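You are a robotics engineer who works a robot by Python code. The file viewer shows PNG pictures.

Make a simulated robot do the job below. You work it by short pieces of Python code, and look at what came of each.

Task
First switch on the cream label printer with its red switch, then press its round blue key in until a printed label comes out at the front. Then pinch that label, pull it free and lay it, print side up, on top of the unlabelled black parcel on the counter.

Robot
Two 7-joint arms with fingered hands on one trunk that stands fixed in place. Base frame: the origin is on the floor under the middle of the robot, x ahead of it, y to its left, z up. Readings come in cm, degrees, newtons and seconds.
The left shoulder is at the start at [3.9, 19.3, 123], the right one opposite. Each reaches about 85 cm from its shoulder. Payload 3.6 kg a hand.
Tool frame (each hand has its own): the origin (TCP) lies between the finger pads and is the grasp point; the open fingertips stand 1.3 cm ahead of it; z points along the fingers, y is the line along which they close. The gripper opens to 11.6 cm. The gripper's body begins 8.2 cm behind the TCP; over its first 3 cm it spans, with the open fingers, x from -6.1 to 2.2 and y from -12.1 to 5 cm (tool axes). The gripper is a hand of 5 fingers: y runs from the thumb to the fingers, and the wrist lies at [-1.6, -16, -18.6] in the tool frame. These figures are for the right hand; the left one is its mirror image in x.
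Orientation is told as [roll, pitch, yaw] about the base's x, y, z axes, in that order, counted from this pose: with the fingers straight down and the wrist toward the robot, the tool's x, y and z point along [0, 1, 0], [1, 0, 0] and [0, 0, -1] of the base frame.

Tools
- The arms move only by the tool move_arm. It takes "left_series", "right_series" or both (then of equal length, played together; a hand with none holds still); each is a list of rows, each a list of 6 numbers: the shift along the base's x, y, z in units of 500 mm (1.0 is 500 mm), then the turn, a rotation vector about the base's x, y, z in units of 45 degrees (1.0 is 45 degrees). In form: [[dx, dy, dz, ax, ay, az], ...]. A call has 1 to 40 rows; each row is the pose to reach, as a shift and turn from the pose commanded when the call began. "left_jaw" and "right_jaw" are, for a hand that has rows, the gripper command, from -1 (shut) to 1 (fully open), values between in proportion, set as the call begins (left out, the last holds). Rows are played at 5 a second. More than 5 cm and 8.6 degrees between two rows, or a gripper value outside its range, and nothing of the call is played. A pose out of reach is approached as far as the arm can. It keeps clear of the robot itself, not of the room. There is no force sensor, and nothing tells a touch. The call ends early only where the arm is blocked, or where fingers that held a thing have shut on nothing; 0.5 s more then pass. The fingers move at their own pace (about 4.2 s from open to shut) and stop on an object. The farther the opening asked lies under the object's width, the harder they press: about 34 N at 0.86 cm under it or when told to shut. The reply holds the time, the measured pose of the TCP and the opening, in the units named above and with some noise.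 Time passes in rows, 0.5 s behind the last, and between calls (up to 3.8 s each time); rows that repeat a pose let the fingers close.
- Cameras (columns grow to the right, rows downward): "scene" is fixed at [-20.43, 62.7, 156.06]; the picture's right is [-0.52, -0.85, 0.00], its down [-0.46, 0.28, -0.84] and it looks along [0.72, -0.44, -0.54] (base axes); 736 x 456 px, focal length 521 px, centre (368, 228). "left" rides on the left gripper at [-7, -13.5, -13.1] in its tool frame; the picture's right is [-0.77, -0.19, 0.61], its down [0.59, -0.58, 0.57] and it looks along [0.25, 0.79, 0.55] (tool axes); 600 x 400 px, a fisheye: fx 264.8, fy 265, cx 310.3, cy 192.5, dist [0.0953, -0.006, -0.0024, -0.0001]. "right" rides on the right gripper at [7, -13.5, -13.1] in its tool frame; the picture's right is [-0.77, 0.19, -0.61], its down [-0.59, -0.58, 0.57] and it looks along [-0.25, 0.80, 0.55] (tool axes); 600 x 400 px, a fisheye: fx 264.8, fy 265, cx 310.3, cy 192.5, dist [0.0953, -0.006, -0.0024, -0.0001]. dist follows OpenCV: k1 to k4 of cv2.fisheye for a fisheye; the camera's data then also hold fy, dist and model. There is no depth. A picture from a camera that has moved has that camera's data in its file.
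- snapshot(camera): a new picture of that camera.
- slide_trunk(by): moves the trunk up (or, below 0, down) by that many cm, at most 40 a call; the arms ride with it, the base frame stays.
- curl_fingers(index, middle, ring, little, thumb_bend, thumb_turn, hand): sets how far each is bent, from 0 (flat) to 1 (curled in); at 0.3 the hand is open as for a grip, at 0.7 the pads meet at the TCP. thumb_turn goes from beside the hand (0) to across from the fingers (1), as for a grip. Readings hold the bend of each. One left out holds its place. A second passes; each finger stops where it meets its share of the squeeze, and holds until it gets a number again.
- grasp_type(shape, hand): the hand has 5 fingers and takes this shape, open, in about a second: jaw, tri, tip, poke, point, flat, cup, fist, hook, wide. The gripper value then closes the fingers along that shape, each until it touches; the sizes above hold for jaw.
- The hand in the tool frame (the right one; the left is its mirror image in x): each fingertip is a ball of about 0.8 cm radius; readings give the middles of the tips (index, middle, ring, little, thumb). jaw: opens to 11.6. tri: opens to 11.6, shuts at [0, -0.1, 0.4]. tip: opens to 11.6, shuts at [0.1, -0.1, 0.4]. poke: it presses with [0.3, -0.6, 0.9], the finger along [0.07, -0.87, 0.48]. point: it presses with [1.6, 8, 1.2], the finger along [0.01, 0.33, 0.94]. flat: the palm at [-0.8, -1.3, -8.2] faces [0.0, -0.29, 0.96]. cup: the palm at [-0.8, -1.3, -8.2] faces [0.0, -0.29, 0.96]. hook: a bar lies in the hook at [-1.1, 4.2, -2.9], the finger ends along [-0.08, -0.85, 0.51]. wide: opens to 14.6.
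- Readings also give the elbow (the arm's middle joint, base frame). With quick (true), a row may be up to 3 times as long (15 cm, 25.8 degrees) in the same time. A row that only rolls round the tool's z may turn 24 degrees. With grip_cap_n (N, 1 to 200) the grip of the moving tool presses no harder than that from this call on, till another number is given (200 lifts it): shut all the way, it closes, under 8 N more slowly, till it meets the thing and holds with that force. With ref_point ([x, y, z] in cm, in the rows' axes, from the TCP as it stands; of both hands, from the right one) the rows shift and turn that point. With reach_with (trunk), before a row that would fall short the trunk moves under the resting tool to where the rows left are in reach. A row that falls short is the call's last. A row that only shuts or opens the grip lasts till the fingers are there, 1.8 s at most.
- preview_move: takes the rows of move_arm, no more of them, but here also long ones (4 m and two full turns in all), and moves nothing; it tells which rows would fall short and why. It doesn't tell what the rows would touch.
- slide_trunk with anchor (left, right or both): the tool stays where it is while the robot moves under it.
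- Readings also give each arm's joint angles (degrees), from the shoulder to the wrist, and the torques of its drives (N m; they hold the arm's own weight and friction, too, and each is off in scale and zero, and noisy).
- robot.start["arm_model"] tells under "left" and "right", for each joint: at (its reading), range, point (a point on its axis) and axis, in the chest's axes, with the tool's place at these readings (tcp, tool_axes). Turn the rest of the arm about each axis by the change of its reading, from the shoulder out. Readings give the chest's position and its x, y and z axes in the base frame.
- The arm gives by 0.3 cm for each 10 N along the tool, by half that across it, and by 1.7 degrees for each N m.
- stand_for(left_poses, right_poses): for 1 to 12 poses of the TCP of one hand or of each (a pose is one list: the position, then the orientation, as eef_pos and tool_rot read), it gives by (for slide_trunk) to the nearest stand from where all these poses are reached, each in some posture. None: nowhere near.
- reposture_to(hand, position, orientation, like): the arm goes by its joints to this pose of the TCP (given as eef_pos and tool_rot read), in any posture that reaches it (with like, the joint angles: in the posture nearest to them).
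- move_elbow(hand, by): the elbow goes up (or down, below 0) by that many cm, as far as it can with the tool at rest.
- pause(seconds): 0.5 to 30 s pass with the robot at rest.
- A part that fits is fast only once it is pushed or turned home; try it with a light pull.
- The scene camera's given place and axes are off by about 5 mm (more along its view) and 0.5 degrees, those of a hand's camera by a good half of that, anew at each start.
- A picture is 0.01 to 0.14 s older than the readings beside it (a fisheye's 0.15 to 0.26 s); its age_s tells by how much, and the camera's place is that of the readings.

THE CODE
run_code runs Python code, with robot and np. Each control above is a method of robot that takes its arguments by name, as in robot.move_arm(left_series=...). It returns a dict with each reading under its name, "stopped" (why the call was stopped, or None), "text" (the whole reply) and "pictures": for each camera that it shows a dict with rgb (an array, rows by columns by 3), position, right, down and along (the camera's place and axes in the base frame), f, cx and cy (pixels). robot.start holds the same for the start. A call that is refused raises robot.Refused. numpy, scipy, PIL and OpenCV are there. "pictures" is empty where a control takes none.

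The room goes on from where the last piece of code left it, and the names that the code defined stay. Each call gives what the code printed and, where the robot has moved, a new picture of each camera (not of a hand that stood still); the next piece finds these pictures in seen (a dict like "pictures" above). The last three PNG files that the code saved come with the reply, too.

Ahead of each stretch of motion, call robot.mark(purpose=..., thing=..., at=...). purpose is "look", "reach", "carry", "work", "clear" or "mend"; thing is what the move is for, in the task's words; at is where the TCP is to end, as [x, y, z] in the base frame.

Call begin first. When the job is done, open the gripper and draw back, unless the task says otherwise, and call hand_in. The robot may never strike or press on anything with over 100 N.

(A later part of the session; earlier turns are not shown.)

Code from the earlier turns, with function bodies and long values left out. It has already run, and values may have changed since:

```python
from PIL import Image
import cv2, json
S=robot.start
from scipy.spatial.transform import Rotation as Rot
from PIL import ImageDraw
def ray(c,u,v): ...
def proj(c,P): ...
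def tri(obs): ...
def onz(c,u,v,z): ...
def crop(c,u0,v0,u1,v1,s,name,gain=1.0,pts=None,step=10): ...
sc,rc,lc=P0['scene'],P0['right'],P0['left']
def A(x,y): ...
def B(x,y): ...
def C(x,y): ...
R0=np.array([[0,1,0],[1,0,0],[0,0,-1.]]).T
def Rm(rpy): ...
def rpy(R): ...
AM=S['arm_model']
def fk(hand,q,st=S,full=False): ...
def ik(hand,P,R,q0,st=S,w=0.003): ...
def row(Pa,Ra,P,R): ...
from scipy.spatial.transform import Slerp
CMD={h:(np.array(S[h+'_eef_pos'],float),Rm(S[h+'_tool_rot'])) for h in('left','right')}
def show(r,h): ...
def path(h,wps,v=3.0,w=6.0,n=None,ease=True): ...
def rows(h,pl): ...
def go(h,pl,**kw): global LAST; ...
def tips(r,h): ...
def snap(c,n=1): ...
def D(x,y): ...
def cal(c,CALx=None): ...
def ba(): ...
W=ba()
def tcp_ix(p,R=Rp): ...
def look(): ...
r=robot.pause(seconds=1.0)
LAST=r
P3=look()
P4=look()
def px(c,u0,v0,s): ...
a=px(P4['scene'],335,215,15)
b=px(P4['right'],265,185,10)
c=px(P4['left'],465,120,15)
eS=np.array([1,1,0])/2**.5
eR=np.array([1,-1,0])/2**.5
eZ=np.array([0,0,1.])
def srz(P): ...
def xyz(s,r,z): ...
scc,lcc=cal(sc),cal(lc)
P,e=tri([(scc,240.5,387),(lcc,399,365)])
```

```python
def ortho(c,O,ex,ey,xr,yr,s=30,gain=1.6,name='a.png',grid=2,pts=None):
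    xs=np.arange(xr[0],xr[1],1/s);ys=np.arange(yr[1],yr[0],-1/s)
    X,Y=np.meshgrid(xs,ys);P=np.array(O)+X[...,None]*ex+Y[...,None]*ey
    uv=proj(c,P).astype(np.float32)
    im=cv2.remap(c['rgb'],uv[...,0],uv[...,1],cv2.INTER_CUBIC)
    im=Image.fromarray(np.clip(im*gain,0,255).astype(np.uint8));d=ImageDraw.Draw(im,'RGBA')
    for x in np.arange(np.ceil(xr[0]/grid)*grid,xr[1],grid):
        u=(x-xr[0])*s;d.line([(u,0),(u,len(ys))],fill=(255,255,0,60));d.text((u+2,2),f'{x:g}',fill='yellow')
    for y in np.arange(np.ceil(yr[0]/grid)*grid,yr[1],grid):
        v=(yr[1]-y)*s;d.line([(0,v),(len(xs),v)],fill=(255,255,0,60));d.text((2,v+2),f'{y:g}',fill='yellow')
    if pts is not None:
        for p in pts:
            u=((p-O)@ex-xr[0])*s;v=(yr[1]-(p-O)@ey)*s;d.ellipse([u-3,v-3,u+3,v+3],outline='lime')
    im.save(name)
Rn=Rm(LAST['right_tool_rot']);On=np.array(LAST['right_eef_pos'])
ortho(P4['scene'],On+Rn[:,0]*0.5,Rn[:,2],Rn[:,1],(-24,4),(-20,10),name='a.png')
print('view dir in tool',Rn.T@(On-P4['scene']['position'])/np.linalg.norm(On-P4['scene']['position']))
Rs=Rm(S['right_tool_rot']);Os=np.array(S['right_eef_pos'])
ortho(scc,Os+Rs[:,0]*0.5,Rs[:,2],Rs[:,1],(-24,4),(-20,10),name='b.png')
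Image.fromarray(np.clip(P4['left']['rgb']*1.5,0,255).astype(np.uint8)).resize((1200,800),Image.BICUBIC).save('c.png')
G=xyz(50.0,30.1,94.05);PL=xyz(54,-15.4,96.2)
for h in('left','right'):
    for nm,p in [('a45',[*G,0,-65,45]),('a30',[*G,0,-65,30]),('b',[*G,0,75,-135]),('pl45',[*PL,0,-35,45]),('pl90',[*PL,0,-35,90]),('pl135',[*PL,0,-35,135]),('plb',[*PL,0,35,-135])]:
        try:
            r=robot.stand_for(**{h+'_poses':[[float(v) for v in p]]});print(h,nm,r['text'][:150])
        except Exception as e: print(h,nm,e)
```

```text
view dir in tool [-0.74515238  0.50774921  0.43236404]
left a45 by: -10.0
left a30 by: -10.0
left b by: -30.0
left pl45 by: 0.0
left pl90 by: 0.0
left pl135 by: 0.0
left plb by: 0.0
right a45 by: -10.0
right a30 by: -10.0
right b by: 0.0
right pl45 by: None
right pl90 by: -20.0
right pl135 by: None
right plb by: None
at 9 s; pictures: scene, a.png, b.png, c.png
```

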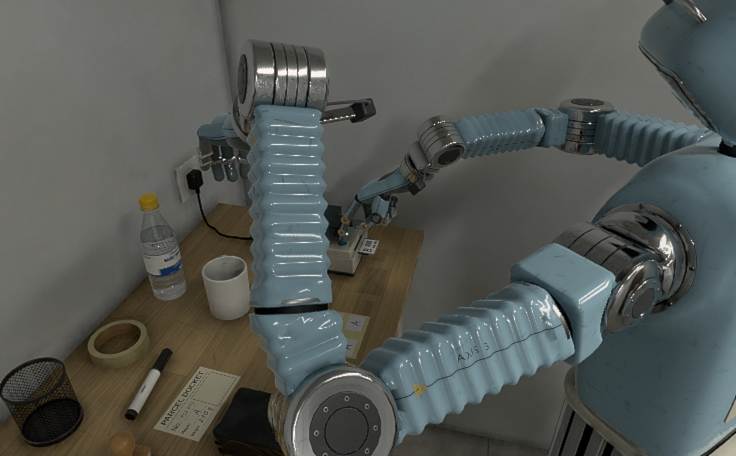

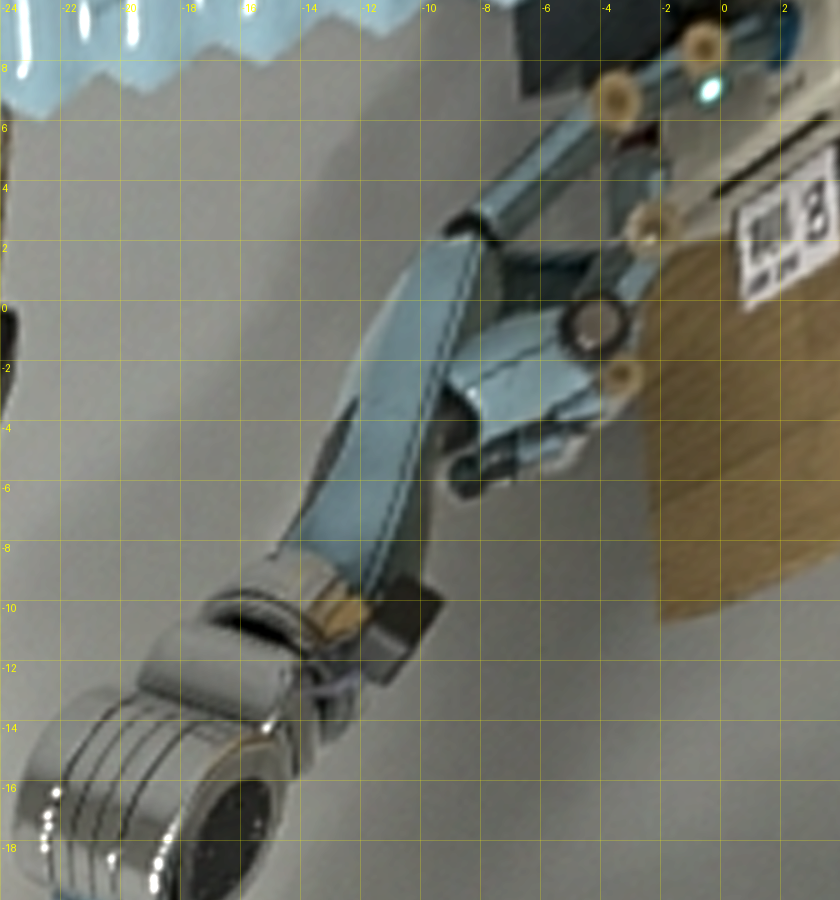

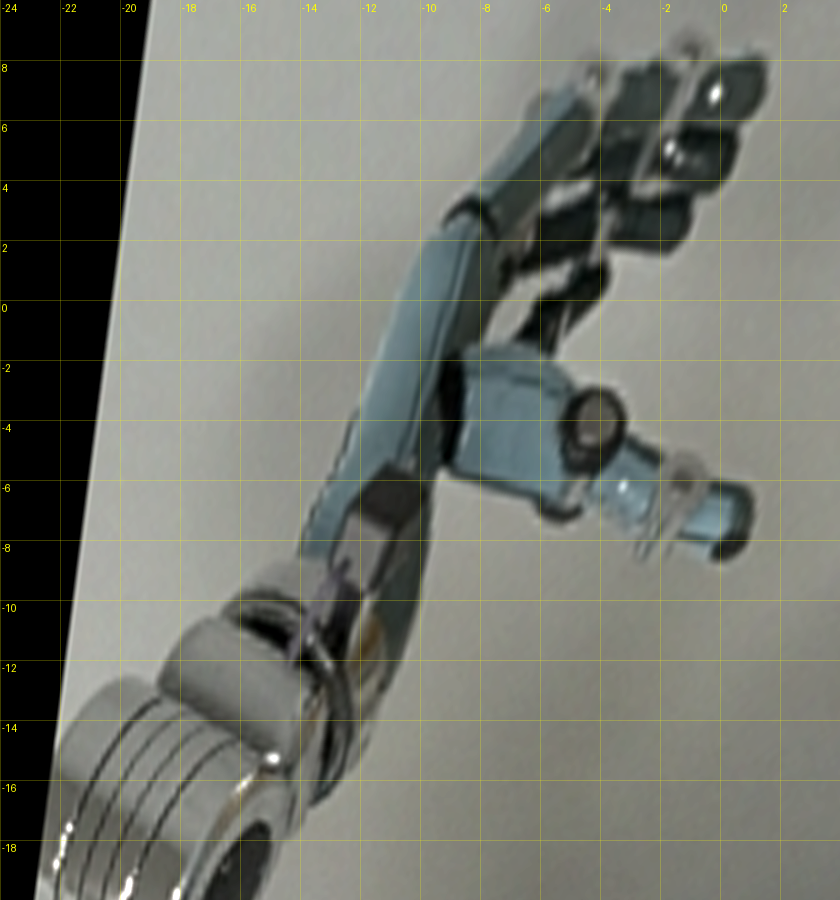

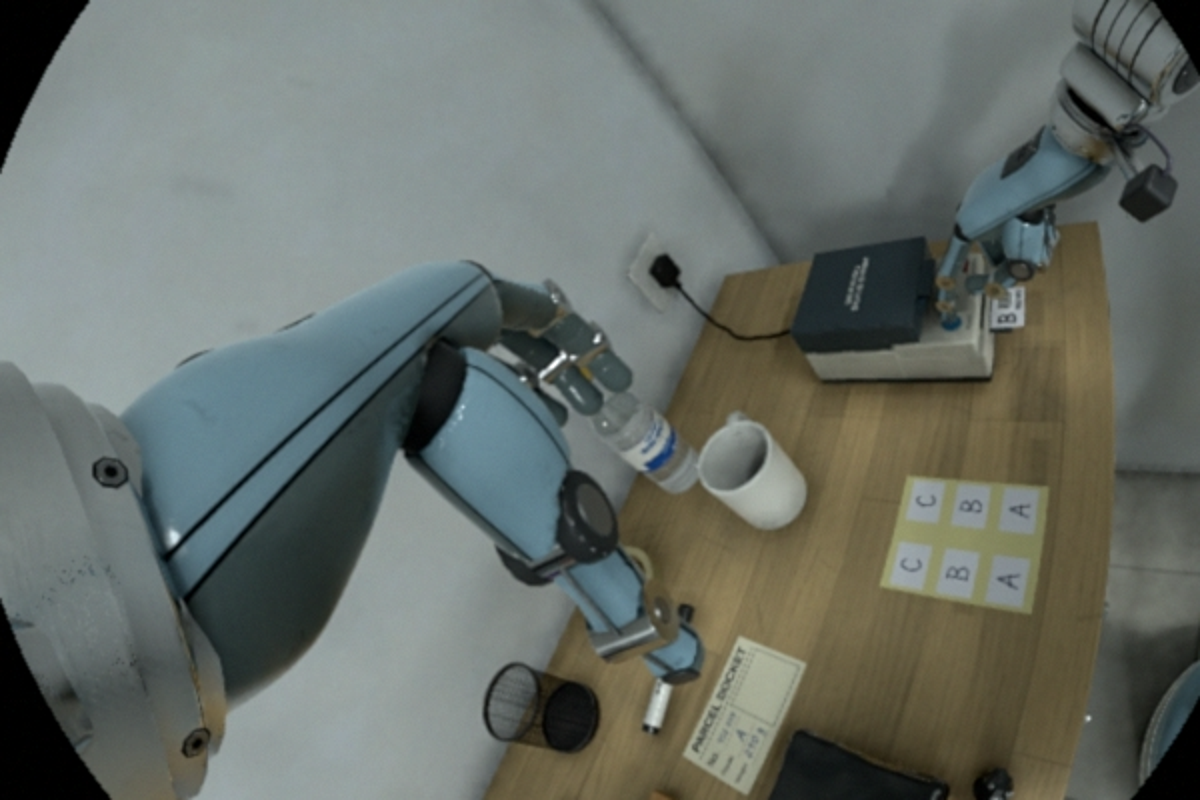

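```python
def stz(dz):
    return {'chest axes':S['chest axes'],'chest position':np.array(S['chest position'])+[0,0,dz]}
print(LAST['chest position'],LAST['chest axes'])
def sim(h,q,wps,st,nn=8,v=True):
    P,R=fk(h,q,st)
    for p,o in wps:
        R2=Rm(o);sl=Slerp([0,1],Rot.from_matrix([R,R2]));emax=0
        for t in np.arange(1,nn+1)/nn:
            q,e=ik(h,P+(p-P)*t,sl(t).as_matrix(),q,st,w=0.01);emax=max(e,emax)
        P,R=np.array(p),R2
        J=fk(h,q,st,True)[2]
        if v: print(srz(P),o,'q',q.round(),'err',round(emax,2),'elb',J[3].round(),'wr',J[5].round())
    return q
wps=[(xyz(42,12,104),[0,-40,22]),(xyz(44,30,95),[0,-75,40]),(xyz(49.8,30,94),[0,-75,40]),(xyz(45,30,96),[0,-75,40]),(xyz(47,10,103),[0,-55,65]),(xyz(54,-14,100),[0,-35,90]),(xyz(54,-14,96),[0,-35,90])]
for dz in (-12,-20):
    print(dz);sim('left',np.array(S['left_joint angles']),wps,stz(dz))
print(robot.stand_for(left_poses=[[*map(float,p),*o] for p,o in wps])['text'])
print('right')
for p,o in [(xyz(43,43,118),[0,0,55]),(xyz(44,43,122),[0,-15,60]),(xyz(42,44,122),[0,-15,45])]:
    q=sim('right',np.array(LAST['right_joint angles']),[(p,o)],stz(0))
    R=Rm(o);cam=dict(rc);cam['position']=p+R@[7,-13.5,-13.1]-[0,0,18];cam['right']=R@[-.77,.19,-.61];cam['down']=R@[-.59,-.58,.57];cam['along']=R@[-.25,.8,.55]
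    print(' cam',srz(cam['position']),proj(cam,G),[srz(j) for j in fk('right',q,S,True)[2][3:6]])
```

```text
[1.88, 0.05, 123.08] [[0.9979, 0.0, -0.0648], [0.0, 1.0, -0.0002], [0.0648, 0.0002, 0.9979]]
-12
[ 42.  12. 104.] [0, -40, 22] q [ -64.  145.   73.  142.   31. -107.  121.] err 11.21 elb [ 23.  38. 126.] wr [ 26.  13. 113.]
[44. 30. 95.] [0, -75, 40] q [ -64.  145.   48.  142.  -12. -109.  122.] err 24.32 elb [ 23.  39. 125.] wr [ 26.  18. 105.]
[49.8 30.  94. ] [0, -75, 40] q [ -64.  145.   45.  136.  -12. -105.  126.] err 24.16 elb [ 23.  39. 125.] wr [ 29.  20. 104.]
[45. 30. 96.] [0, -75, 40] q [ -64.  145.   49.  141.  -12. -109.  122.] err 23.47 elb [ 23.  39. 125.] wr [ 27.  18. 105.]
[ 47.  10. 103.] [0, -55, 65] q [ -41.  145.   43.  142.   46. -113.  139.] err 22.11 elb [ 19.  37. 131.] wr [ 28.  17. 112.]
[ 54. -14. 100.] [0, -35, 90] q [ -39.  145.   16.  142.   68. -113.  168.] err 14.03 elb [ 19.  38. 131.] wr [ 27.  25. 106.]
[ 54. -14.  96.] [0, -35, 90] q [ -51.  145.   22.  138.   65. -113.  170.] err 1.41 elb [ 21.  39. 128.] wr [ 27.  25. 103.]
-20
[ 42.  12. 104.] [0, -40, 22] q [ -51.  145.   86.  142.   52. -113.  113.] err 8.95 elb [ 20.  37. 122.] wr [ 23.   9. 114.]
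[44. 30. 95.] [0, -75, 40] q [ -64.  145.   56.  142.  -11. -113.  115.] err 20.29 elb [ 23.  39. 117.] wr [27. 16. 99.]
[49.8 30.  94. ] [0, -75, 40] q [ -64.  145.   52.  136.  -11. -109.  119.] err 20.1 elb [ 23.  39. 117.] wr [30. 18. 98.]
[45. 30. 96.] [0, -75, 40] q [ -64.  145.   57.  141.  -11. -113.  115.] err 19.47 elb [ 23.  39. 117.] wr [ 27.  16. 100.]
[ 47.  10. 103.] [0, -55, 65] q [ -25.  145.   42.  142.   54. -113.  130.] err 18.29 elb [ 15.  36. 126.] wr [ 27.  15. 110.]
[ 54. -14. 100.] [0, -35, 90] q [ -14.  145.    8.  142.   73. -113.  152.] err 11.86 elb [ 13.  37. 127.] wr [ 28.  24. 106.]
[ 54. -14.  96.] [0, -35, 90] q [ -27.  145.   12.  142.   71. -113.  161.] err 0.91 elb [ 16.  38. 125.] wr [ 28.  24. 102.]
by: None
right
[ 43.  43. 118.] [0, 0, 55] q [  91.   56.  -63.   93.  -90.   53. -170.] err 3.37 elb [ 32. -35. 130.] wr [ 50. -12. 136.]
 cam [ 28.49  38.45 113.1 ] [210.66740773 147.00268025] [array([ -1.64,  47.48, 129.96]), array([  7.72,  48.22, 132.24]), array([ 26.41,  43.8 , 136.09])]
[ 44.  43. 122.] [0, -15, 60] q [  90.   62.  -64.   99.  -90.   35. -170.] err 4.92 elb [ 31. -37. 130.] wr [ 48. -15. 135.]
 cam [ 26.32  40.49 113.16] [183.13029322 197.16669082] [array([ -4.89,  48.05, 130.15]), array([  4.56,  48.78, 132.07]), array([ 23.42,  44.37, 135.01])]
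[ 42.  44. 122.] [0, -15, 45] q [  80.   60.  -49.  100. -100.   47. -164.] err 0.01 elb [ 30. -38. 126.] wr [ 48. -17. 136.]
 cam [ 25.57  37.   113.16] [157.18826034 185.56913897] [array([ -5.47,  48.55, 126.36]), array([  3.59,  49.55, 129.57]), array([ 21.72,  45.61, 135.85])]
at 9 s; pictures: scene
```

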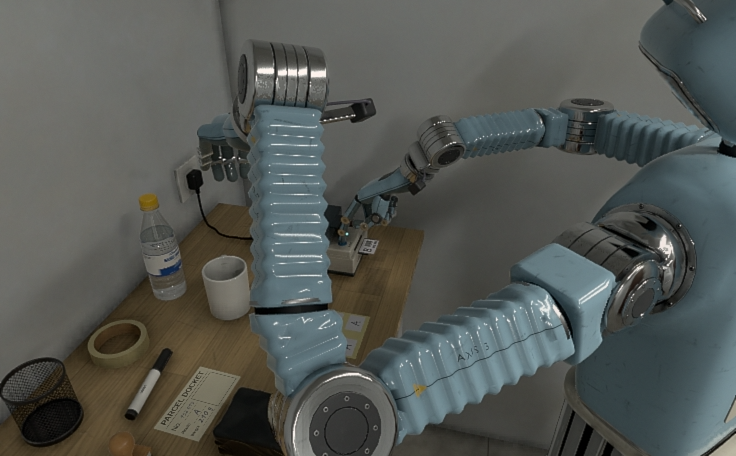

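```python
rng=np.random.default_rng(0)
def margin(h,q):
    lo,hi=np.array(AM[h]['range']).T;return np.minimum(q-lo,hi-q)
def sols(h,p,o,dz,n=30):
    lo,hi=np.array(AM[h]['range']).T;out=[]
    for _ in range(n):
        q,e=ik(h,p,Rm(o),rng.uniform(lo,hi),stz(dz),w=0.0005)
        if e<0.05: out.append(q)
    out.sort(key=lambda q:-margin(h,q).min());return out
import time;t=time.time()
for h,p,o,dz in [('left',G,[0,-75,45],-15),('left',G,[0,-75,30],-15),('left',G,[0,-75,15],-15),('left',G,[0,-75,30],-5),('left',PL,[0,-35,45],-15),('left',PL,[0,-35,90],-15),('left',PL,[0,-35,120],-15),('left',PL,[0,-35,45],10),('right',G,[0,-75,45],-20),('right',PL,[0,-35,90],-20)]:
    print(h,p.round(),o,dz)
    for q in sols(h,p,o,dz,14)[:4]:
        J=fk(h,q,stz(dz),True)[2];print('   ',q.round(),margin(h,q).min().round(),'elb',J[3].round(),'wr',J[5].round())
print(time.time()-t)
```

```text
left [57. 14. 94.] [0, -75, 45] -15
    [ 21.  -5. -24.  88.  63.  71. -95.] 18.0 elb [15. 14. 79.] wr [40. -0. 83.]
    [  21.   -5.  -24.   88. -117.  -71.   85.] 18.0 elb [15. 14. 79.] wr [40. -0. 83.]
    [  16.  -19.  -11.   88. -137.  -59.   95.] 4.0 elb [12.  8. 80.] wr [40. -0. 83.]
    [  46.   22.  -64.   89.  -77. -111.   80.] 4.0 elb [27. 25. 87.] wr [40. -0. 83.]
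left [57. 14. 94.] [0, -75, 30] -15
    [ 26.  21. -45. 100.  89.  81. -95.] 34.0 elb [19. 27. 81.] wr [37.  4. 83.]
    [   8.  -14.  -12.   99. -135.  -41.  104.] 9.0 elb [ 9. 11. 78.] wr [37.  4. 83.]
    [  8. -17. -10.  99.  40.  40. -73.] 6.0 elb [ 9. 10. 78.] wr [37.  4. 83.]
    [ 51.  35. -77. 101. 112. 111. -89.] 4.0 elb [28. 31. 91.] wr [37.  4. 83.]
left [57. 14. 94.] [0, -75, 15] -15
    [ 12.  17. -29. 107.  79.  50. -83.] 37.0 elb [12. 26. 78.] wr [35. 10. 83.]
    [ 17.  24. -37. 108. -94. -60.  96.] 36.0 elb [14. 30. 80.] wr [35. 10. 83.]
    [ 19.  27. -41. 108.  89.  64. -85.] 36.0 elb [15. 31. 81.] wr [35. 10. 83.]
    [   6.   -0.  -16.  107. -122.  -32.  108.] 23.0 elb [ 8. 18. 77.] wr [35. 10. 83.]
left [57. 14. 94.] [0, -75, 30] -5
    [ 20.  12. -41.  81.  74.  78. -76.] 35.0 elb [15. 23. 89.] wr [37.  4. 83.]
    [ 22.  15. -46.  81.  79.  83. -77.] 32.0 elb [17. 24. 90.] wr [37.  4. 83.]
    [  16.    7.  -34.   81. -114.  -72.  106.] 30.0 elb [13. 21. 88.] wr [37.  4. 83.]
    [  14.    3.  -28.   80. -120.  -68.  109.] 26.0 elb [12. 19. 88.] wr [37.  4. 83.]
left [27. 49. 96.] [0, -35, 45] -15
left [27. 49. 96.] [0, -35, 90] -15
left [27. 49. 96.] [0, -35, 120] -15
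    [  24.   15.   16.  121.  -95. -113.   34.] 2.0 elb [18. 27. 81.] wr [ 38.  28. 102.]
    [120.  -8. 145. 122. -26.  41. -50.] 2.0 elb [ 33.   3. 117.] wr [ 38.  28. 102.]
    [116. -12. 140. 122. 162. -39. 123.] 2.0 elb [ 32.   2. 115.] wr [ 38.  28. 102.]
    [  48.  -21.   54.  122. -117.  -69.   47.] 2.0 elb [25.  7. 87.] wr [ 38.  28. 102.]
left [27. 49. 96.] [0, -35, 45] 10
    [-42.  43.  -8. 120. 113.  60. -66.] 24.0 elb [-15.  38. 117.] wr [  9.  33. 102.]
    [-29.  70. -36. 121. 124.  87. -50.] 23.0 elb [ -6.  47. 123.] wr [  9.  33. 102.]
    [-26.  72. -41. 121. -54. -90. 132.] 23.0 elb [ -4.  48. 123.] wr [  9.  33. 102.]
    [-36.  -4.  24. 121. -60. -12.  77.] 19.0 elb [-14.  17. 107.] wr [  9.  33. 102.]
right [57. 14. 94.] [0, -75, 45] -20
    [ 61.  34. -76.  95.  95.  52. -38.] 49.0 elb [ 32. -29.  90.] wr [42. -3. 83.]
    [ 72.  35. -91.  95. 104.  64. -35.] 49.0 elb [ 34. -28.  95.] wr [42. -3. 83.]
    [ 25.  -4. -18.  94. -50.  19.  63.] 19.0 elb [ 17. -15.  75.] wr [42. -3. 83.]
    [  34.   15.  -38.   94. -132.  -18.  162.] 10.0 elb [ 23. -24.  78.] wr [42. -3. 83.]
right [27. 49. 96.] [0, -35, 90] -20
    [117.  -3. -91.  81. -33. -19. 146.] 20.0 elb [ 32.  -2. 112.] wr [ 29.  25. 102.]
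    [118.  -3. -92.  81. -34. -19. 148.] 20.0 elb [ 31.  -2. 113.] wr [ 29.  25. 102.]
    [111.  -3. -86.  81. -21. -16. 126.] 20.0 elb [ 33.  -2. 110.] wr [ 29.  25. 102.]
    [ 81. -13. -59.  80.  43. -26.  22.] 10.0 elb [31. -3. 95.] wr [ 29.  25. 102.]
8.889071226119995
at 9 s; pictures: none, as the robot has not moved
```

```python
def sf(h,poses):
    return robot.stand_for(**{h+'_poses':[[*map(float,p),*map(float,o)] for p,o in poses]})['text']
for th in (15,20):
    for yaw in (25,30,35,40,45):
        print('grasp',th,yaw,sf('left',[(G,[0,th-90,yaw])]),sf('left',[(G-4*eS,[0,th-90,yaw])]))
for th in (50,60):
    for yaw in (0,15,30,45,60,90):
        o=[0,th-90,yaw]
        s=[sols('left',PL,o,dz,8) for dz in (0,-5,-10)]
        print('place',th,yaw,sf('left',[(PL,o),(G,[0,-72,35])]),[(x[0].round().tolist(),margin('left',x[0]).min().round()) if x else None for x in s])
```

```text
grasp 15 25 by: -10.0 by: -30.0
grasp 15 30 by: -10.0 by: -30.0
grasp 15 35 by: -10.0 by: -30.0
grasp 15 40 by: -10.0 by: -30.0
grasp 15 45 by: -10.0 by: -30.0
grasp 20 25 by: -10.0 by: -30.0
grasp 20 30 by: -10.0 by: -30.0
grasp 20 35 by: -10.0 by: -30.0
grasp 20 40 by: -10.0 by: -30.0
grasp 20 45 by: -10.0 by: -30.0
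place 50 0 by: -10.0 [([-2.0, 1.0, 87.0, 111.0, 92.0, -86.0, -68.0], np.float64(24.0)), ([28.0, 117.0, -116.0, 117.0, 87.0, 88.0, -2.0], np.float64(27.0)), ([-7.0, 126.0, -85.0, 123.0, 91.0, 94.0, 3.0], np.float64(21.0))]
place 50 15 by: -10.0 [([-35.0, 4.0, 50.0, 122.0, -76.0, 34.0, 111.0], np.float64(22.0)), ([28.0, 0.0, 116.0, 130.0, 72.0, -105.0, -62.0], np.float64(10.0)), ([-6.0, 0.0, 84.0, 136.0, 81.0, -71.0, -42.0], np.float64(8.0))]
place 50 30 by: -40.0 [([-50.0, 19.0, 24.0, 130.0, -65.0, -12.0, 102.0], np.float64(14.0)), ([137.0, 109.0, 137.0, 134.0, 118.0, 102.0, -24.0], np.float64(10.0)), None]
place 50 45 by: 0.0 [([-26.0, -19.0, 44.0, 137.0, 30.0, -18.0, -20.0], np.float64(4.0)), None, None]
place 50 60 by: 0.0 [([154.0, 143.0, 145.0, 132.0, 132.0, 108.0, -59.0], np.float64(2.0)), None, None]
place 50 90 by: -10.0 [([-12.0, 23.0, -5.0, 126.0, -70.0, -105.0, 73.0], np.float64(10.0)), ([-7.0, -3.0, 12.0, 134.0, -81.0, -79.0, 55.0], np.float64(10.0)), ([-4.0, 16.0, 5.0, 140.0, -73.0, -99.0, 48.0], np.float64(4.0))]
place 60 0 by: -10.0 [([45.0, 116.0, -130.0, 116.0, 87.0, 75.0, -2.0], np.float64(17.0)), ([4.0, 9.0, 91.0, 122.0, 80.0, -98.0, -50.0], np.float64(17.0)), ([-2.0, 16.0, 87.0, 126.0, -95.0, 93.0, 141.0], np.float64(18.0))]
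place 60 15 by: -10.0 [([149.0, 107.0, 123.0, 121.0, 107.0, 84.0, -13.0], np.float64(21.0)), ([-21.0, 4.0, 68.0, 134.0, 76.0, -60.0, -36.0], np.float64(10.0)), ([-63.0, 38.0, 49.0, 137.0, -123.0, 12.0, -169.0], np.float64(3.0))]
place 60 30 by: -10.0 [([-30.0, 111.0, -49.0, 137.0, 129.0, 90.0, -25.0], np.float64(7.0)), ([168.0, 100.0, 108.0, 138.0, 126.0, 91.0, -20.0], np.float64(2.0)), None]
place 60 45 by: -40.0 [([-53.0, 74.0, -2.0, 141.0, -41.0, -79.0, 118.0], np.float64(3.0)), None, None]
place 60 60 by: 0.0 [None, None, None]
place 60 90 by: 0.0 [([-9.0, 8.0, 8.0, 132.0, -67.0, -94.0, 60.0], np.float64(12.0)), ([-3.0, 2.0, 14.0, 139.0, 111.0, 90.0, -134.0], np.float64(5.0)), None]
at 9 s; pictures: scene
```

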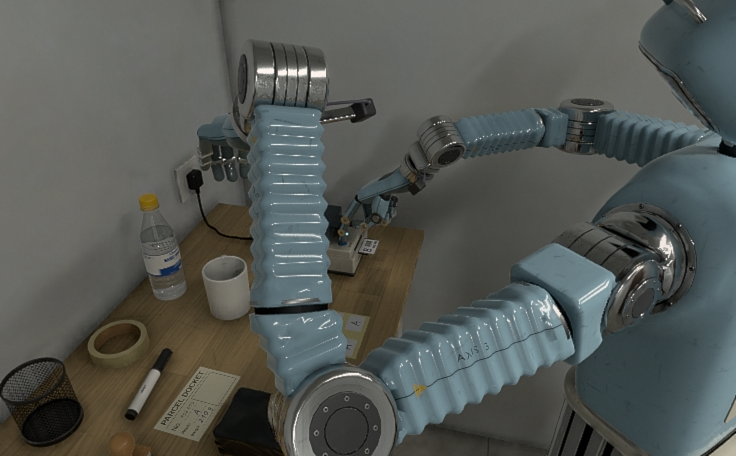

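```python
def pv(h,wps):
    r=robot.preview_move(**{h+'_series':[row(*CMD[h],p,(Rm(o) if len(np.shape(o))==1 else o)) for p,o in wps]});print(r['text']);return r
qL=np.array(S['left_joint angles'])
qg,e=ik('left',G-6*eS,Rm([0,-72,35]),np.array([20,20,-45,85,-100,-80,100]),stz(0),w=0.01);print(qg.round(),e)
jp=[]
for t in np.linspace(0,1,13)[1:]:
    q=qL+(qg-qL)*t;p,R,J=fk('left',q,stz(0),True);jp.append((p,R));print(srz(p),rpy(R).round(),'elb',srz(J[3]),'wr',srz(J[5]))
r=pv('left',jp+[(G,[0,-72,35])]);print(r.keys())
```

```text
[  20.    5.  -49.   71. -105.  -92.  103.] 0.012671554025821916
[ 63.97  -6.79 117.74] [-4.  4. 17.] elb [ 39.32 -31.1  116.08] wr [ 52.3  -16.24 137.25]
[ 68.13  -9.35 110.28] [-4.  8. 33.] elb [ 39.09 -29.8  112.53] wr [ 55.87 -14.97 130.88]
[ 70.42 -11.51 102.62] [-0. 11. 47.] elb [ 38.64 -28.1  109.13] wr [ 58.22 -12.79 123.97]
[ 71.15 -12.9   95.56] [ 6. 10. 59.] elb [ 37.93 -26.03 105.94] wr [ 59.21  -9.72 116.85]
[ 70.83 -13.17  89.72] [12.  6. 67.] elb [ 36.97 -23.63 103.02] wr [ 58.74  -5.83 109.88]
[ 69.93 -11.96  85.49] [16. -2. 71.] elb [ 35.75 -20.97 100.42] wr [ 56.79  -1.31 103.38]
[68.72 -8.95 82.99] [ 19. -11.  71.] elb [ 34.29 -18.09  98.19] wr [53.43  3.62 97.64]
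[67.09 -3.88 82.19] [ 20. -22.  67.] elb [ 32.58 -15.07  96.37] wr [48.79  8.66 92.86]
[64.56  3.24 83.01] [ 19. -34.  60.] elb [ 30.65 -11.97  94.97] wr [43.06 13.53 89.17]
[60.34 11.98 85.35] [ 16. -46.  51.] elb [28.52 -8.87 94.02] wr [36.49 17.95 86.61]
[53.65 21.4  89.11] [ 10. -59.  42.] elb [26.21 -5.84 93.5 ] wr [29.36 21.69 85.13]
[44.   30.09 94.06] [  0. -72.  35.] elb [23.75 -2.95 93.4 ] wr [21.96 24.57 84.6 ]
every row is in reach
left fingertips at the last pose, as now bent (base frame): [[59.1, 14.8, 100.2], [58.1, 16.3, 100.2], [56.6, 17.5, 100.3], [54.2, 17.8, 101.0], [55.2, 13.1, 87.6]]
dict_keys(['stopped', 'text', 'every row is in reach', 'left fingertips at the last pose, as now bent (base frame)', 'pictures'])
at 9 s; pictures: scene
```

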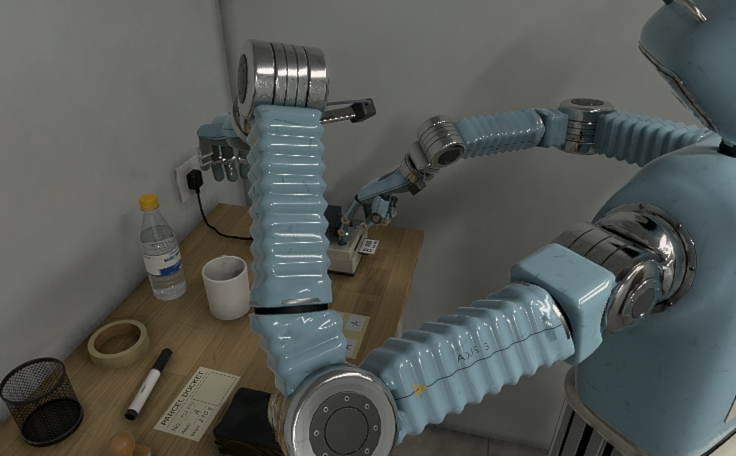

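```python
def sim2(h,q,wps,st,nn=6):
    P,R=fk(h,q,st)
    for p,o in wps:
        R2=Rm(o) if len(np.shape(o))==1 else o;sl=Slerp([0,1],Rot.from_matrix([R,R2]));emax=0
        for t in np.arange(1,nn+1)/nn:
            q,e=ik(h,P+(p-P)*t,sl(t).as_matrix(),q,st,w=0.01);emax=max(e,emax)
        P,R=np.array(p),R2
        J=fk(h,q,st,True)[2]
        print(srz(P).round(1),rpy(R).round(),'q',q.round(),'e',round(emax,1),'elb',srz(J[3]).round(),'wr',srz(J[5]).round())
    return q
app=[(xyz(59,1,116),[0,-10,14]),(xyz(58.5,7,108),[0,-24,26]),(xyz(56,14,102),[0,-41,33]),(xyz(51,21.5,98),[0,-57,35]),(xyz(46,28,95.5),[0,-69,35]),(xyz(46,30,94.2),[0,-72,35]),(G,[0,-72,35])]
qg=sim2('left',qL,app,stz(0));pv('left',app)
for nm,car in {'y45':[(xyz(46,30,95),[0,-72,35]),(xyz(49,20,99),[0,-64,36]),(xyz(53,5,101),[0,-52,38]),(xyz(54,-8,101),[0,-42,40]),(xyz(54,-15,99),[0,-38,42]),(xyz(54,-15,96),[0,-38,42])],
 'y20':[(xyz(46,30,95),[0,-72,35]),(xyz(49,20,99),[0,-60,30]),(xyz(53,5,101),[0,-48,22]),(xyz(54,-8,101),[0,-42,20]),(xyz(54,-15,99),[0,-38,20]),(xyz(54,-15,96),[0,-38,20])],
 'y90':[(xyz(46,30,95),[0,-72,35]),(xyz(49,20,99),[0,-64,48]),(xyz(53,5,101),[0,-52,66]),(xyz(54,-8,101),[0,-42,82]),(xyz(54,-15,99),[0,-38,90]),(xyz(54,-15,96),[0,-38,90])]}.items():
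    print(nm);sim2('left',qg,car,stz(0));pv('left',app+car)
```

```text
[ 59.   1. 116.] [  0. -10.  14.] q [ -4.  69.  42. 135.  57. -85.  38.] e 0.0 elb [ 38. -32. 113.] wr [ 44. -10. 132.]
[ 58.5   7.  108. ] [ -0. -24.  26.] q [-49. 121.  30. 141.   8. -76. 124.] e 0.2 elb [ 41. -25. 136.] wr [ 38.  -2. 119.]
[ 56.  14. 102.] [  0. -41.  33.] q [-64. 145.  34. 137.   5. -97. 146.] e 7.1 elb [ 44. -12. 136.] wr [ 35.   3. 113.]
[51.  21.5 98. ] [  0. -57.  35.] q [-64. 145.  36. 139.  -3. -99. 141.] e 18.5 elb [ 44. -12. 136.] wr [ 34.   3. 114.]
[46.  28.  95.5] [ -0. -69.  35.] q [-64. 145.  37. 141. -12. -99. 135.] e 26.9 elb [ 44. -12. 136.] wr [ 33.   3. 114.]
[46.  30.  94.2] [  0. -72.  35.] q [-64. 145.  37. 139. -14. -97. 134.] e 29.2 elb [ 44. -12. 136.] wr [ 34.   3. 114.]
[50.  30.1 94. ] [  0. -72.  35.] q [-64. 145.  36. 135. -13. -94. 136.] e 29.1 elb [ 44. -12. 136.] wr [ 36.   4. 113.]
left hand would fall short: row 3, 4, 5, 6, 7 (row 3: joint 1, 2 at its end (1 is at the shoulder); short by 4.7 cm and 9.0 degrees; another posture of the arm reaches the last pose; with reach_with the robot looks for a place from which the rows are in reach)
left fingertips at the last pose, as now bent (base frame): [[59.1, 14.8, 100.2], [58.1, 16.3, 100.2], [56.6, 17.5, 100.3], [54.2, 17.8, 101.0], [55.2, 13.1, 87.6]]
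y45
[46. 30. 95.] [  0. -72.  35.] q [-64. 145.  37. 139. -14. -98. 134.] e 28.8 elb [ 44. -12. 136.] wr [ 34.   3. 114.]
[49. 20. 99.] [ -0. -64.  36.] q [ -64.  145.   33.  142.   -8. -106.  140.] e 27.3 elb [ 44. -12. 136.] wr [ 33.   2. 113.]
[ 53.   5. 101.] [ -0. -52.  38.] q [ -64.  145.   19.  142.   -4. -111.  156.] e 18.1 elb [ 44. -13. 136.] wr [ 34.  -3. 110.]
[ 54.  -8. 101.] [ -0. -42.  40.] q [ -64.  115.   -0.  142.  -35. -101.  148.] e 9.0 elb [ 40. -29. 132.] wr [ 33. -16. 107.]
[ 54. -15.  99.] [  0. -38.  42.] q [-55.  62.   3. 141. -54. -71. 113.] e 0.8 elb [ 21. -42. 117.] wr [ 30. -18. 104.]
[ 54. -15.  96.] [  0. -38.  42.] q [-51.  59.  -3. 136. -58. -70. 115.] e 0.0 elb [ 21. -41. 115.] wr [ 30. -18. 101.]
left hand would fall short: row 3, 4, 5, 6, 7, 8, 9, 10, 11, 12, 13 (row 3: joint 1, 2 at its end (1 is at the shoulder); short by 4.7 cm and 9.0 degrees; another posture of the arm reaches the last pose; with reach_with the robot looks for a place from which the rows are in reach)
left fingertips at the last pose, as now bent (base frame): [[32.2, 51.8, 99.7], [30.9, 53.2, 99.7], [29.5, 54.4, 100.1], [27.5, 54.7, 101.6], [23.8, 45.4, 91.6]]
y20
[46. 30. 95.] [  0. -72.  35.] q [-64. 145.  37. 139. -14. -98. 134.] e 28.8 elb [ 44. -12. 136.] wr [ 34.   3. 114.]
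[49. 20. 99.] [ -0. -60.  30.] q [ -64.  145.   32.  142.  -11. -102.  142.] e 26.9 elb [ 44. -12. 136.] wr [ 33.   1. 113.]
[ 53.   5. 101.] [ -0. -48.  22.] q [ -64.  145.    7.  142.  -24. -106.  159.] e 15.6 elb [ 44. -13. 136.] wr [ 35.  -8. 109.]
[ 54.  -8. 101.] [ -0. -42.  20.] q [-52. 103. -18. 137. -62. -88. 144.] e 5.9 elb [ 37. -34. 129.] wr [ 33. -20. 104.]
[ 54. -15.  99.] [ -0. -38.  20.] q [-61. 113. -25. 130. -64. -96. 163.] e 0.0 elb [ 39. -31. 132.] wr [ 33. -27. 104.]
[ 54. -15.  96.] [ -0. -38.  20.] q [-55. 100. -25. 126. -70. -85. 156.] e 0.0 elb [ 35. -35. 128.] wr [ 33. -27. 101.]
left hand would fall short: row 3, 4, 5, 6, 7, 8, 9, 10, 11, 12, 13 (row 3: joint 1, 2 at its end (1 is at the shoulder); short by 4.7 cm and 9.0 degrees; another posture of the arm reaches the last pose; with reach_with the robot looks for a place from which the rows are in reach)
left fingertips at the last pose, as now bent (base frame): [[33.0, 49.8, 99.7], [32.3, 51.6, 99.7], [31.4, 53.2, 100.1], [29.7, 54.3, 101.6], [22.8, 47.1, 91.6]]
y90
[46. 30. 95.] [  0. -72.  35.] q [-64. 145.  37. 139. -14. -98. 134.] e 28.8 elb [ 44. -12. 136.] wr [ 34.   3. 114.]
[49. 20. 99.] [ -0. -64.  48.] q [ -64.  145.   40.  142.    4. -111.  139.] e 27.7 elb [ 44. -12. 137.] wr [ 33.   3. 115.]
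[ 53.   5. 101.] [ -0. -52.  66.] q [ -64.  145.   37.  137.   32. -113.  154.] e 21.0 elb [ 44. -12. 136.] wr [ 35.   3. 114.]
[ 54.  -8. 101.] [  0. -42.  82.] q [ -64.  145.   29.  136.   51. -113.  170.] e 13.2 elb [ 44. -12. 136.] wr [ 36.   1. 112.]
[ 54. -15.  99.] [  0. -38.  90.] q [ -64.  145.   25.  132.   59. -108.  170.] e 7.0 elb [ 44. -13. 136.] wr [ 39.   0. 111.]
[ 54. -15.  96.] [  0. -38.  90.] q [ -64.  145.   22.  131.   57. -104.  170.] e 8.0 elb [ 44. -13. 136.] wr [ 39.  -1. 110.]
left hand would fall short: row 3, 4, 5, 6, 7, 8, 9, 10, 11, 12, 13 (row 3: joint 1, 2 at its end (1 is at the shoulder); short by 4.7 cm and 9.0 degrees; another posture of the arm reaches the last pose; with reach_with the robot looks for a place from which the rows are in reach)
left fingertips at the last pose, as now bent (base frame): [[28.4, 54.3, 99.7], [26.5, 54.3, 99.7], [24.7, 54.0, 100.1], [23.1, 52.8, 101.6], [27.5, 43.8, 91.6]]
at 9 s; pictures: scene
```

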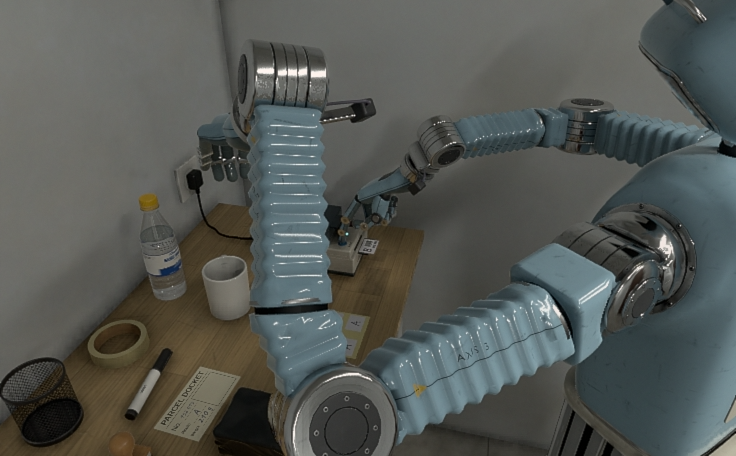

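```python
def rodr(a,t):
    K=np.array([[0,-a[2],a[1]],[a[2],0,-a[0]],[-a[1],a[0],0]]);return np.eye(3)+np.sin(t)*K+(1-np.cos(t))*K@K
AMn={h:dict(p=np.array(AM[h]['point']),a=np.array(AM[h]['axis'])/np.linalg.norm(AM[h]['axis'],axis=1)[:,None],at=np.array(AM[h]['at']),tcp=np.array(AM[h]['tcp']),T=np.array(AM[h]['tool_axes']).T) for h in AM}
def fkj(h,q,st):
    m=AMn[h];R=np.array(st['chest axes']).T;t=np.array(st['chest position'],float);ps=np.zeros((7,3));ax=np.zeros((7,3))
    for i in range(7):
        ps[i]=R@m['p'][i]+t;ax[i]=R@m['a'][i];Ri=rodr(m['a'][i],np.radians(q[i]-m['at'][i]));t=R@(m['p'][i]-Ri@m['p'][i])+t;R=R@Ri
    P=R@m['tcp']+t
    return P,R@m['T'],ps,np.vstack([np.cross(ax,P-ps).T,ax.T*30])
def track(h,q,pl,st):
    Q=[];PS=[];q=np.array(q,float)
    for p,R in pl:
        for _ in range(2):
            P,RR,ps,J=fkj(h,q,st);E=R@RR.T;w=0.5*np.array([E[2,1]-E[1,2],E[0,2]-E[2,0],E[1,0]-E[0,1]])
            q=q+np.degrees(J.T@np.linalg.solve(J@J.T+0.3*np.eye(6),np.r_[p-P,30*w]))
        Q.append(q);PS.append(ps)
    return np.array(Q),np.array(PS)
def bez(ctrl,n,ease=0):
    from math import comb
    ctrl=np.array(ctrl,float);k=len(ctrl)-1;t=np.arange(1,n+1)/n;t=t-ease*np.sin(2*np.pi*t)/(2*np.pi)
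    X=sum(comb(k,i)*(t**i*(1-t)**(k-i))[:,None]*ctrl[i] for i in range(k+1))
    Rr=Rot.from_euler('xyz',X[:,3:],degrees=True).as_matrix()@R0
    return [(xyz(*x[:3]),r) for x,r in zip(X,Rr)]
Msr=np.array([eS,eR,eZ])
BOX=np.array([[41,95,-120,46.4,0,89.5],[48,62,-21,-10,89,94.2],[69,82,5,17,89,99],[82,92,4,16,89,113],[52.4,73,24,36,89,96.3],[57.5,73,24,36,89,99.6],[41,95,-120,-22,0,100]])
def bdist(Pw,box=BOX):
    X=Pw@Msr.T;d=np.maximum(np.maximum(box[:,0::2]-X[...,None,:],X[...,None,:]-box[:,1::2]),0);return np.linalg.norm(d,axis=-1).min(-1)
HP=np.array([[0,-2,.4,1],[0,7,.4,1],[0,-3.8,-4.5,1.6],[0,-4,-9,1.8],[3.5,-8,-11.5,2],[-1,-8,-11.5,2],[1.6,-11.5,-14.5,4],[1.6,-16,-18.6,6],[-7,-13.5,-13.1,2.5]])
def clear(pl,PS):
    c=np.array([(bdist(p+HP[:,:3]@R.T)-HP[:,3]).min() for p,R in pl])
    ce=np.minimum(bdist(PS[:,3])-7,bdist((PS[:,3]+PS[:,5])/2)-5)
    return c,ce
x0=np.r_[srz(CMD['left'][0]),0,0,0];x1=np.array([45.5,29.3,94.8,0,-72,35])
def cost(v,verbose=False):
    pl=bez([x0,v[:6],v[6:],x1],24);Q,PS=track('left',qL,pl,S)
    P=np.array([CMD['left'][0]]+[p for p,_ in pl]);L=np.linalg.norm(np.diff(P,axis=0),axis=1)
    Rs=Rot.from_matrix([CMD['left'][1]]+[r for _,r in pl]);A_=np.degrees((Rs[1:]*Rs[:-1].inv()).magnitude())
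    m=np.array([margin('left',q).min() for q in Q]);c,ce=clear(pl,PS);need=np.interp(np.arange(24),[0,17,23],[5,4,1.5])
    if verbose:
        for i in range(24): print(srz(pl[i][0]).round(),rpy(pl[i][1]).round(),Q[i].round(),'m',m[i].round(),'clr',c[i].round(1),ce[i].round(1),'elb',srz(PS[i,3]).round())
        print(L.sum(),A_.sum())
    return np.sqrt(24*(L**2).sum())+0.25*np.sqrt(24*(A_**2).sum())+0.05*(np.maximum(16-m,0)**2).sum()+2*(np.maximum(need-c,0)**2).sum()+2*(np.maximum(5-ce,0)**2).sum()
v=np.array([74,0,116,0,-20,20, 64,12,108,0,-60,30.]);best=cost(v);t=time.time();sg=3
while time.time()-t<25:
    u=v+rng.normal(size=12)*sg*np.tile([1,1,1,2,2,2],2)*(rng.random(12)<.4)*rng.choice([.2,.5,1]);cu=cost(u)
    if cu<best: best,v=cu,u
print(v.round(),best);cost(v,True)
appL=bez([x0,v[:6],v[6:],x1],24);pv('left',appL+[(G,[0,-72,35])]);
```

```text
[ 73. -15.  89.  24.   1.  29.  63.   7. 107.  21. -58.  22.] 101.60606979684499
[ 60.  -5. 120.] [ 3. -0.  3.] [ -4.  74.  55. 118.  78. -94.  14.] m 21.0 clr 17.8 9.9 elb [ 38. -33. 117.]
[ 61.  -6. 116.] [ 5. -1.  7.] [ -7.  70.  53. 121.  70. -90.  14.] m 23.0 clr 15.6 7.8 elb [ 37. -33. 114.]
[ 62.  -7. 113.] [ 8. -2.  9.] [ -9.  66.  50. 124.  63. -86.  14.] m 20.0 clr 14.4 6.4 elb [ 35. -33. 112.]
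[ 63.  -7. 111.] [10. -4. 12.] [-11.  62.  46. 126.  55. -83.  15.] m 18.0 clr 13.2 5.4 elb [ 34. -33. 110.]
[ 64.  -7. 108.] [12. -6. 14.] [-12.  58.  42. 128.  47. -79.  16.] m 16.0 clr 11.7 4.7 elb [ 33. -33. 109.]
[ 65.  -7. 106.] [13. -9. 16.] [-13.  55.  38. 129.  38. -76.  18.] m 15.0 clr 10.5 4.4 elb [ 32. -33. 107.]
[ 65.  -6. 105.] [ 14. -12.  18.] [-13.  52.  34. 131.  30. -73.  21.] m 13.0 clr 9.3 4.3 elb [ 31. -32. 105.]
[ 65.  -5. 103.] [ 15. -15.  19.] [-12.  48.  29. 132.  20. -70.  23.] m 12.0 clr 8.4 4.6 elb [ 30. -31. 103.]
[ 65.  -4. 102.] [ 16. -19.  21.] [-12.  43.  25. 133.  11. -68.  25.] m 11.0 clr 7.4 4.6 elb [ 29. -30. 102.]
[ 65.  -3. 102.] [ 17. -23.  22.] [-11.  39.  21. 133.   2. -65.  27.] m 11.0 clr 6.4 4.2 elb [ 27. -29. 100.]
[ 64.  -2. 101.] [ 17. -26.  23.] [-10.  34.  17. 133.  -8. -62.  28.] m 11.0 clr 5.4 4.8 elb [ 26. -27.  98.]
[ 64.   0. 101.] [ 17. -31.  24.] [-10.  28.  13. 133. -18. -58.  30.] m 11.0 clr 4.6 6.5 elb [ 24. -25.  96.]
[ 63.   2. 100.] [ 17. -35.  25.] [ -9.  22.  10. 132. -28. -54.  33.] m 12.0 clr 4.2 8.9 elb [ 22. -23.  95.]
[ 62.   4. 100.] [ 16. -39.  25.] [ -9.  16.   7. 130. -39. -49.  36.] m 14.0 clr 4.5 10.3 elb [ 20. -20.  93.]
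[ 61.   6. 100.] [ 16. -43.  26.] [ -9.  10.   4. 128. -50. -43.  41.] m 16.0 clr 5.2 11.1 elb [ 18. -18.  92.]
[ 60.   8. 100.] [ 15. -47.  27.] [ -8.   3.   3. 125. -63. -37.  48.] m 19.0 clr 5.4 12.3 elb [ 15. -15.  92.]
[ 58.  11. 100.] [ 14. -51.  28.] [ -8.  -3.   1. 121. -79. -32.  60.] m 20.0 clr 4.4 13.7 elb [ 13. -12.  92.]
[57. 13. 99.] [ 12. -55.  28.] [ -8.  -7.  -2. 117. -97. -32.  75.] m 16.0 clr 3.8 14.7 elb [ 11. -11.  92.]
[55. 16. 99.] [ 11. -59.  29.] [  -7.   -6.   -7.  112. -109.  -38.   86.] m 17.0 clr 3.7 14.8 elb [ 12. -11.  92.]
[53. 18. 99.] [  9. -62.  30.] [  -5.   -4.  -12.  106. -116.  -45.   94.] m 19.0 clr 4.0 14.9 elb [ 13. -11.  92.]
[52. 21. 98.] [  7. -65.  31.] [  -3.   -4.  -16.  100. -121.  -52.   99.] m 19.0 clr 2.5 15.1 elb [14. -9. 92.]
[50. 24. 97.] [  5. -68.  32.] [   0.   -5.  -19.   92. -126.  -58.  104.] m 18.0 clr 2.2 15.4 elb [14. -8. 92.]
[48. 26. 96.] [  3. -70.  34.] [   4.   -6.  -22.   84. -129.  -65.  108.] m 17.0 clr 3.0 15.9 elb [15. -6. 92.]
[46. 29. 95.] [  0. -72.  35.] [   8.   -9.  -24.   74. -132.  -72.  112.] m 14.0 clr 1.6 16.6 elb [15. -3. 93.]
63.95802533809673 90.79697792630435
every row is in reach
left fingertips at the last pose, as now bent (base frame): [[59.1, 14.8, 100.2], [58.1, 16.3, 100.2], [56.6, 17.5, 100.3], [54.2, 17.8, 101.0], [55.2, 13.1, 87.6]]
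at 9 s; pictures: scene
```

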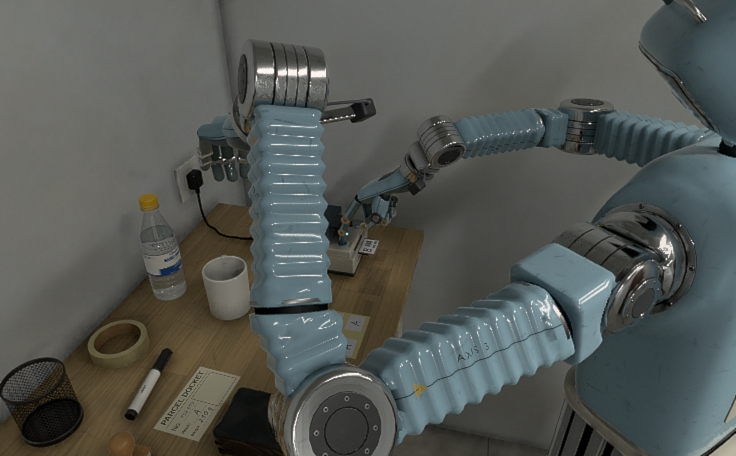

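```python
appL=bez([x0,[73,-15,92,24,1,29],[63,7,108,21,-58,22],x1],24)
pre=appL+[(G,[0,-72,35])]
pv('left',pre)
qg=track('left',qL,appL+[(G-2*eS,Rm([0,-72,35])),(G,Rm([0,-72,35]))],S)[0][-1];print(qg.round())
for nm,car in {'y45':[(xyz(46,30,95),[0,-72,35]),(xyz(49,20,99),[0,-64,36]),(xyz(53,5,101),[0,-52,38]),(xyz(55,-8,100),[0,-44,42]),(xyz(55,-15,98),[0,-40,45]),(xyz(55,-15,96),[0,-40,45])],
 'y20':[(xyz(46,30,95),[0,-72,35]),(xyz(49,20,99),[0,-60,30]),(xyz(53,5,101),[0,-48,22]),(xyz(55,-8,100),[0,-42,20]),(xyz(55,-15,98),[0,-38,20]),(xyz(55,-15,96),[0,-38,20])],
 'y90':[(xyz(46,30,95),[0,-72,35]),(xyz(49,20,99),[0,-64,48]),(xyz(53,5,101),[0,-52,66]),(xyz(55,-8,100),[0,-42,82]),(xyz(55,-15,98),[0,-38,90]),(xyz(55,-15,96),[0,-38,90])]}.items():
    print(nm);sim2('left',qg,car,stz(0));pv('left',pre+car)
def camat(h,p,R):
    sx=1 if h=='right' else -1;cam=dict(rc)
    cam['position']=p+R@[7*sx,-13.5,-13.1];cam['right']=R@[-.77,.19*sx,-.61*sx];cam['down']=R@[-.59*sx,-.58,.57];cam['along']=R@[-.25*sx,.8,.55];return cam
print(srz(CMD['right'][0]))
for p,o in [(xyz(49,47,104),[0,-15,40]),(xyz(50,47,103),[0,0,35]),(xyz(49,46,104),[15,-15,42])]:
    q=sim2('right',np.array(LAST['right_joint angles']),[(p,o)],stz(0));cam=camat('right',p,Rm(o));print(srz(cam['position']),proj(cam,G));pv('right',[(p,o)])
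```

```text
every row is in reach
left fingertips at the last pose, as now bent (base frame): [[59.1, 14.8, 100.2], [58.1, 16.3, 100.2], [56.6, 17.5, 100.3], [54.2, 17.8, 101.0], [55.2, 13.1, 87.6]]
[  15.   -4.  -23.   67. -126.  -73.  114.]
y45
[46. 30. 95.] [  0. -72.  35.] q [  11.   -7.  -26.   73. -128.  -74.  110.] e 0.0 elb [17. -3. 93.] wr [24. 24. 86.]
[49. 20. 99.] [ -0. -64.  36.] q [  -6.   -2.  -21.  106. -117.  -54.   97.] e 0.0 elb [ 13. -11.  92.] wr [26. 15. 93.]
[ 53.   5. 101.] [ -0. -52.  38.] q [-22.   3.  -6. 133. -81. -38.  74.] e 0.0 elb [  9. -20.  94.] wr [ 29.   0. 100.]
[ 55.  -8. 100.] [  0. -44.  42.] q [-35.  15.  10. 140. -55. -40.  72.] e 0.0 elb [  9. -29.  98.] wr [ 31. -11. 102.]
[ 55. -15.  98.] [  0. -40.  45.] q [-43.  17.  18. 138. -49. -36.  78.] e 0.0 elb [  6. -32. 102.] wr [ 31. -17. 102.]
[ 55. -15.  96.] [  0. -40.  45.] q [-42.  14.  17. 135. -53. -33.  80.] e 0.0 elb [  6. -31. 101.] wr [ 31. -17. 100.]
every row is in reach
left fingertips at the last pose, as now bent (base frame): [[32.6, 52.7, 99.9], [31.3, 54.0, 99.9], [29.8, 55.1, 100.3], [27.8, 55.3, 101.8], [24.7, 46.1, 91.4]]
y20
[46. 30. 95.] [  0. -72.  35.] q [  11.   -7.  -26.   73. -128.  -74.  110.] e 0.0 elb [17. -3. 93.] wr [24. 24. 86.]
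[49. 20. 99.] [ -0. -60.  30.] q [  -9.   -0.  -20.  113. -109.  -45.   93.] e 0.0 elb [ 12. -13.  92.] wr [26. 12. 94.]
[ 53.   5. 101.] [ -0. -48.  22.] q [-28.  23.  -1. 138. -58. -33.  74.] e 0.0 elb [ 14. -29.  97.] wr [ 31.  -6. 102.]
[ 55.  -8. 100.] [ -0. -42.  20.] q [-46.  29.  22. 135. -48. -15.  89.] e 0.0 elb [ 10. -37. 105.] wr [ 34. -20. 103.]
[ 55. -15.  98.] [ -0. -38.  20.] q [-51.  26.  31. 128. -47.  -0.  94.] e 0.0 elb [  7. -37. 107.] wr [ 34. -27. 103.]
[ 55. -15.  96.] [ -0. -38.  20.] q [-48.  22.  31. 125. -48.   3.  91.] e 0.0 elb [  7. -35. 105.] wr [ 34. -27. 101.]
every row is in reach
left fingertips at the last pose, as now bent (base frame): [[33.7, 50.6, 99.7], [33.0, 52.3, 99.7], [32.1, 53.9, 100.1], [30.4, 55.0, 101.6], [23.5, 47.8, 91.6]]
y90
[46. 30. 95.] [  0. -72.  35.] q [  11.   -7.  -26.   73. -128.  -74.  110.] e 0.0 elb [17. -3. 93.] wr [24. 24. 86.]
[49. 20. 99.] [ -0. -64.  48.] q [  -1.   -9.  -20.   98. -121.  -65.   93.] e 0.0 elb [12. -6. 92.] wr [25. 20. 93.]
[ 53.   5. 101.] [ -0. -52.  66.] q [  -7.  -16.   -6.  119. -107.  -60.   73.] e 0.0 elb [ 9. -6. 93.] wr [ 30.  12. 100.]
[ 55.  -8. 100.] [  0. -42.  82.] q [ -3. -17.  12. 128. -92. -62.  60.] e 0.0 elb [10. -5. 93.] wr [ 35.   5. 103.]
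[ 55. -15.  98.] [  0. -38.  90.] q [ -3. -15.  22. 129. -84. -65.  58.] e 0.0 elb [11. -6. 92.] wr [ 37.   1. 103.]
[ 55. -15.  96.] [  0. -38.  90.] q [ -5. -15.  22. 126. -85. -64.  63.] e 0.0 elb [10. -7. 93.] wr [ 37.   1. 101.]
every row is in reach
left fingertips at the last pose, as now bent (base frame): [[29.1, 55.0, 99.7], [27.2, 55.0, 99.7], [25.4, 54.7, 100.1], [23.8, 53.5, 101.6], [28.2, 44.5, 91.6]]
[48.12 26.23 99.13]
[ 49.  47. 104.] [ -0. -15.  40.] q [  74.   47.  -67.   85. -121.   26. -153.] e 0.0 elb [ -0.  47. 120.] wr [ 29.  47. 118.]
[ 33.24  38.59 113.16] [ 81.64842904 203.7013056 ]
every row is in reach
right fingertips at the last pose, as now bent (base frame): [[72.7, 7.4, 105.6], [65.5, -2.0, 108.5], [66.0, -3.6, 108.9], [66.7, -4.6, 109.5], [68.3, 4.0, 108.3]]
[ 50.  47. 103.] [ 0.  0. 35.] q [  79.   38.  -64.   74. -113.   46. -159.] e 0.0 elb [  5.  45. 121.] wr [ 34.  46. 122.]
[ 37.92  37.76 116.1 ] [ 84.93051238 201.4779088 ]
every row is in reach
right fingertips at the last pose, as now bent (base frame): [[74.1, 7.8, 102.6], [67.0, -0.3, 108.4], [67.5, -1.8, 109.0], [68.2, -2.9, 109.6], [70.1, 5.3, 106.7]]
[ 49.  46. 104.] [ 15. -15.  42.] q [  76.   49.  -72.   81.  -91.   19. -170.] e 2.1 elb [ -1.  47. 121.] wr [ 28.  49. 117.]
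[ 32.42  41.76 114.48] [117.66423735 246.62305061]
every row is in reach
right fingertips at the last pose, as now bent (base frame): [[71.7, 8.3, 106.0], [65.9, -2.3, 108.1], [66.6, -3.9, 108.1], [67.5, -4.9, 108.4], [68.1, 3.9, 108.7]]
at 9 s; pictures: scene
```

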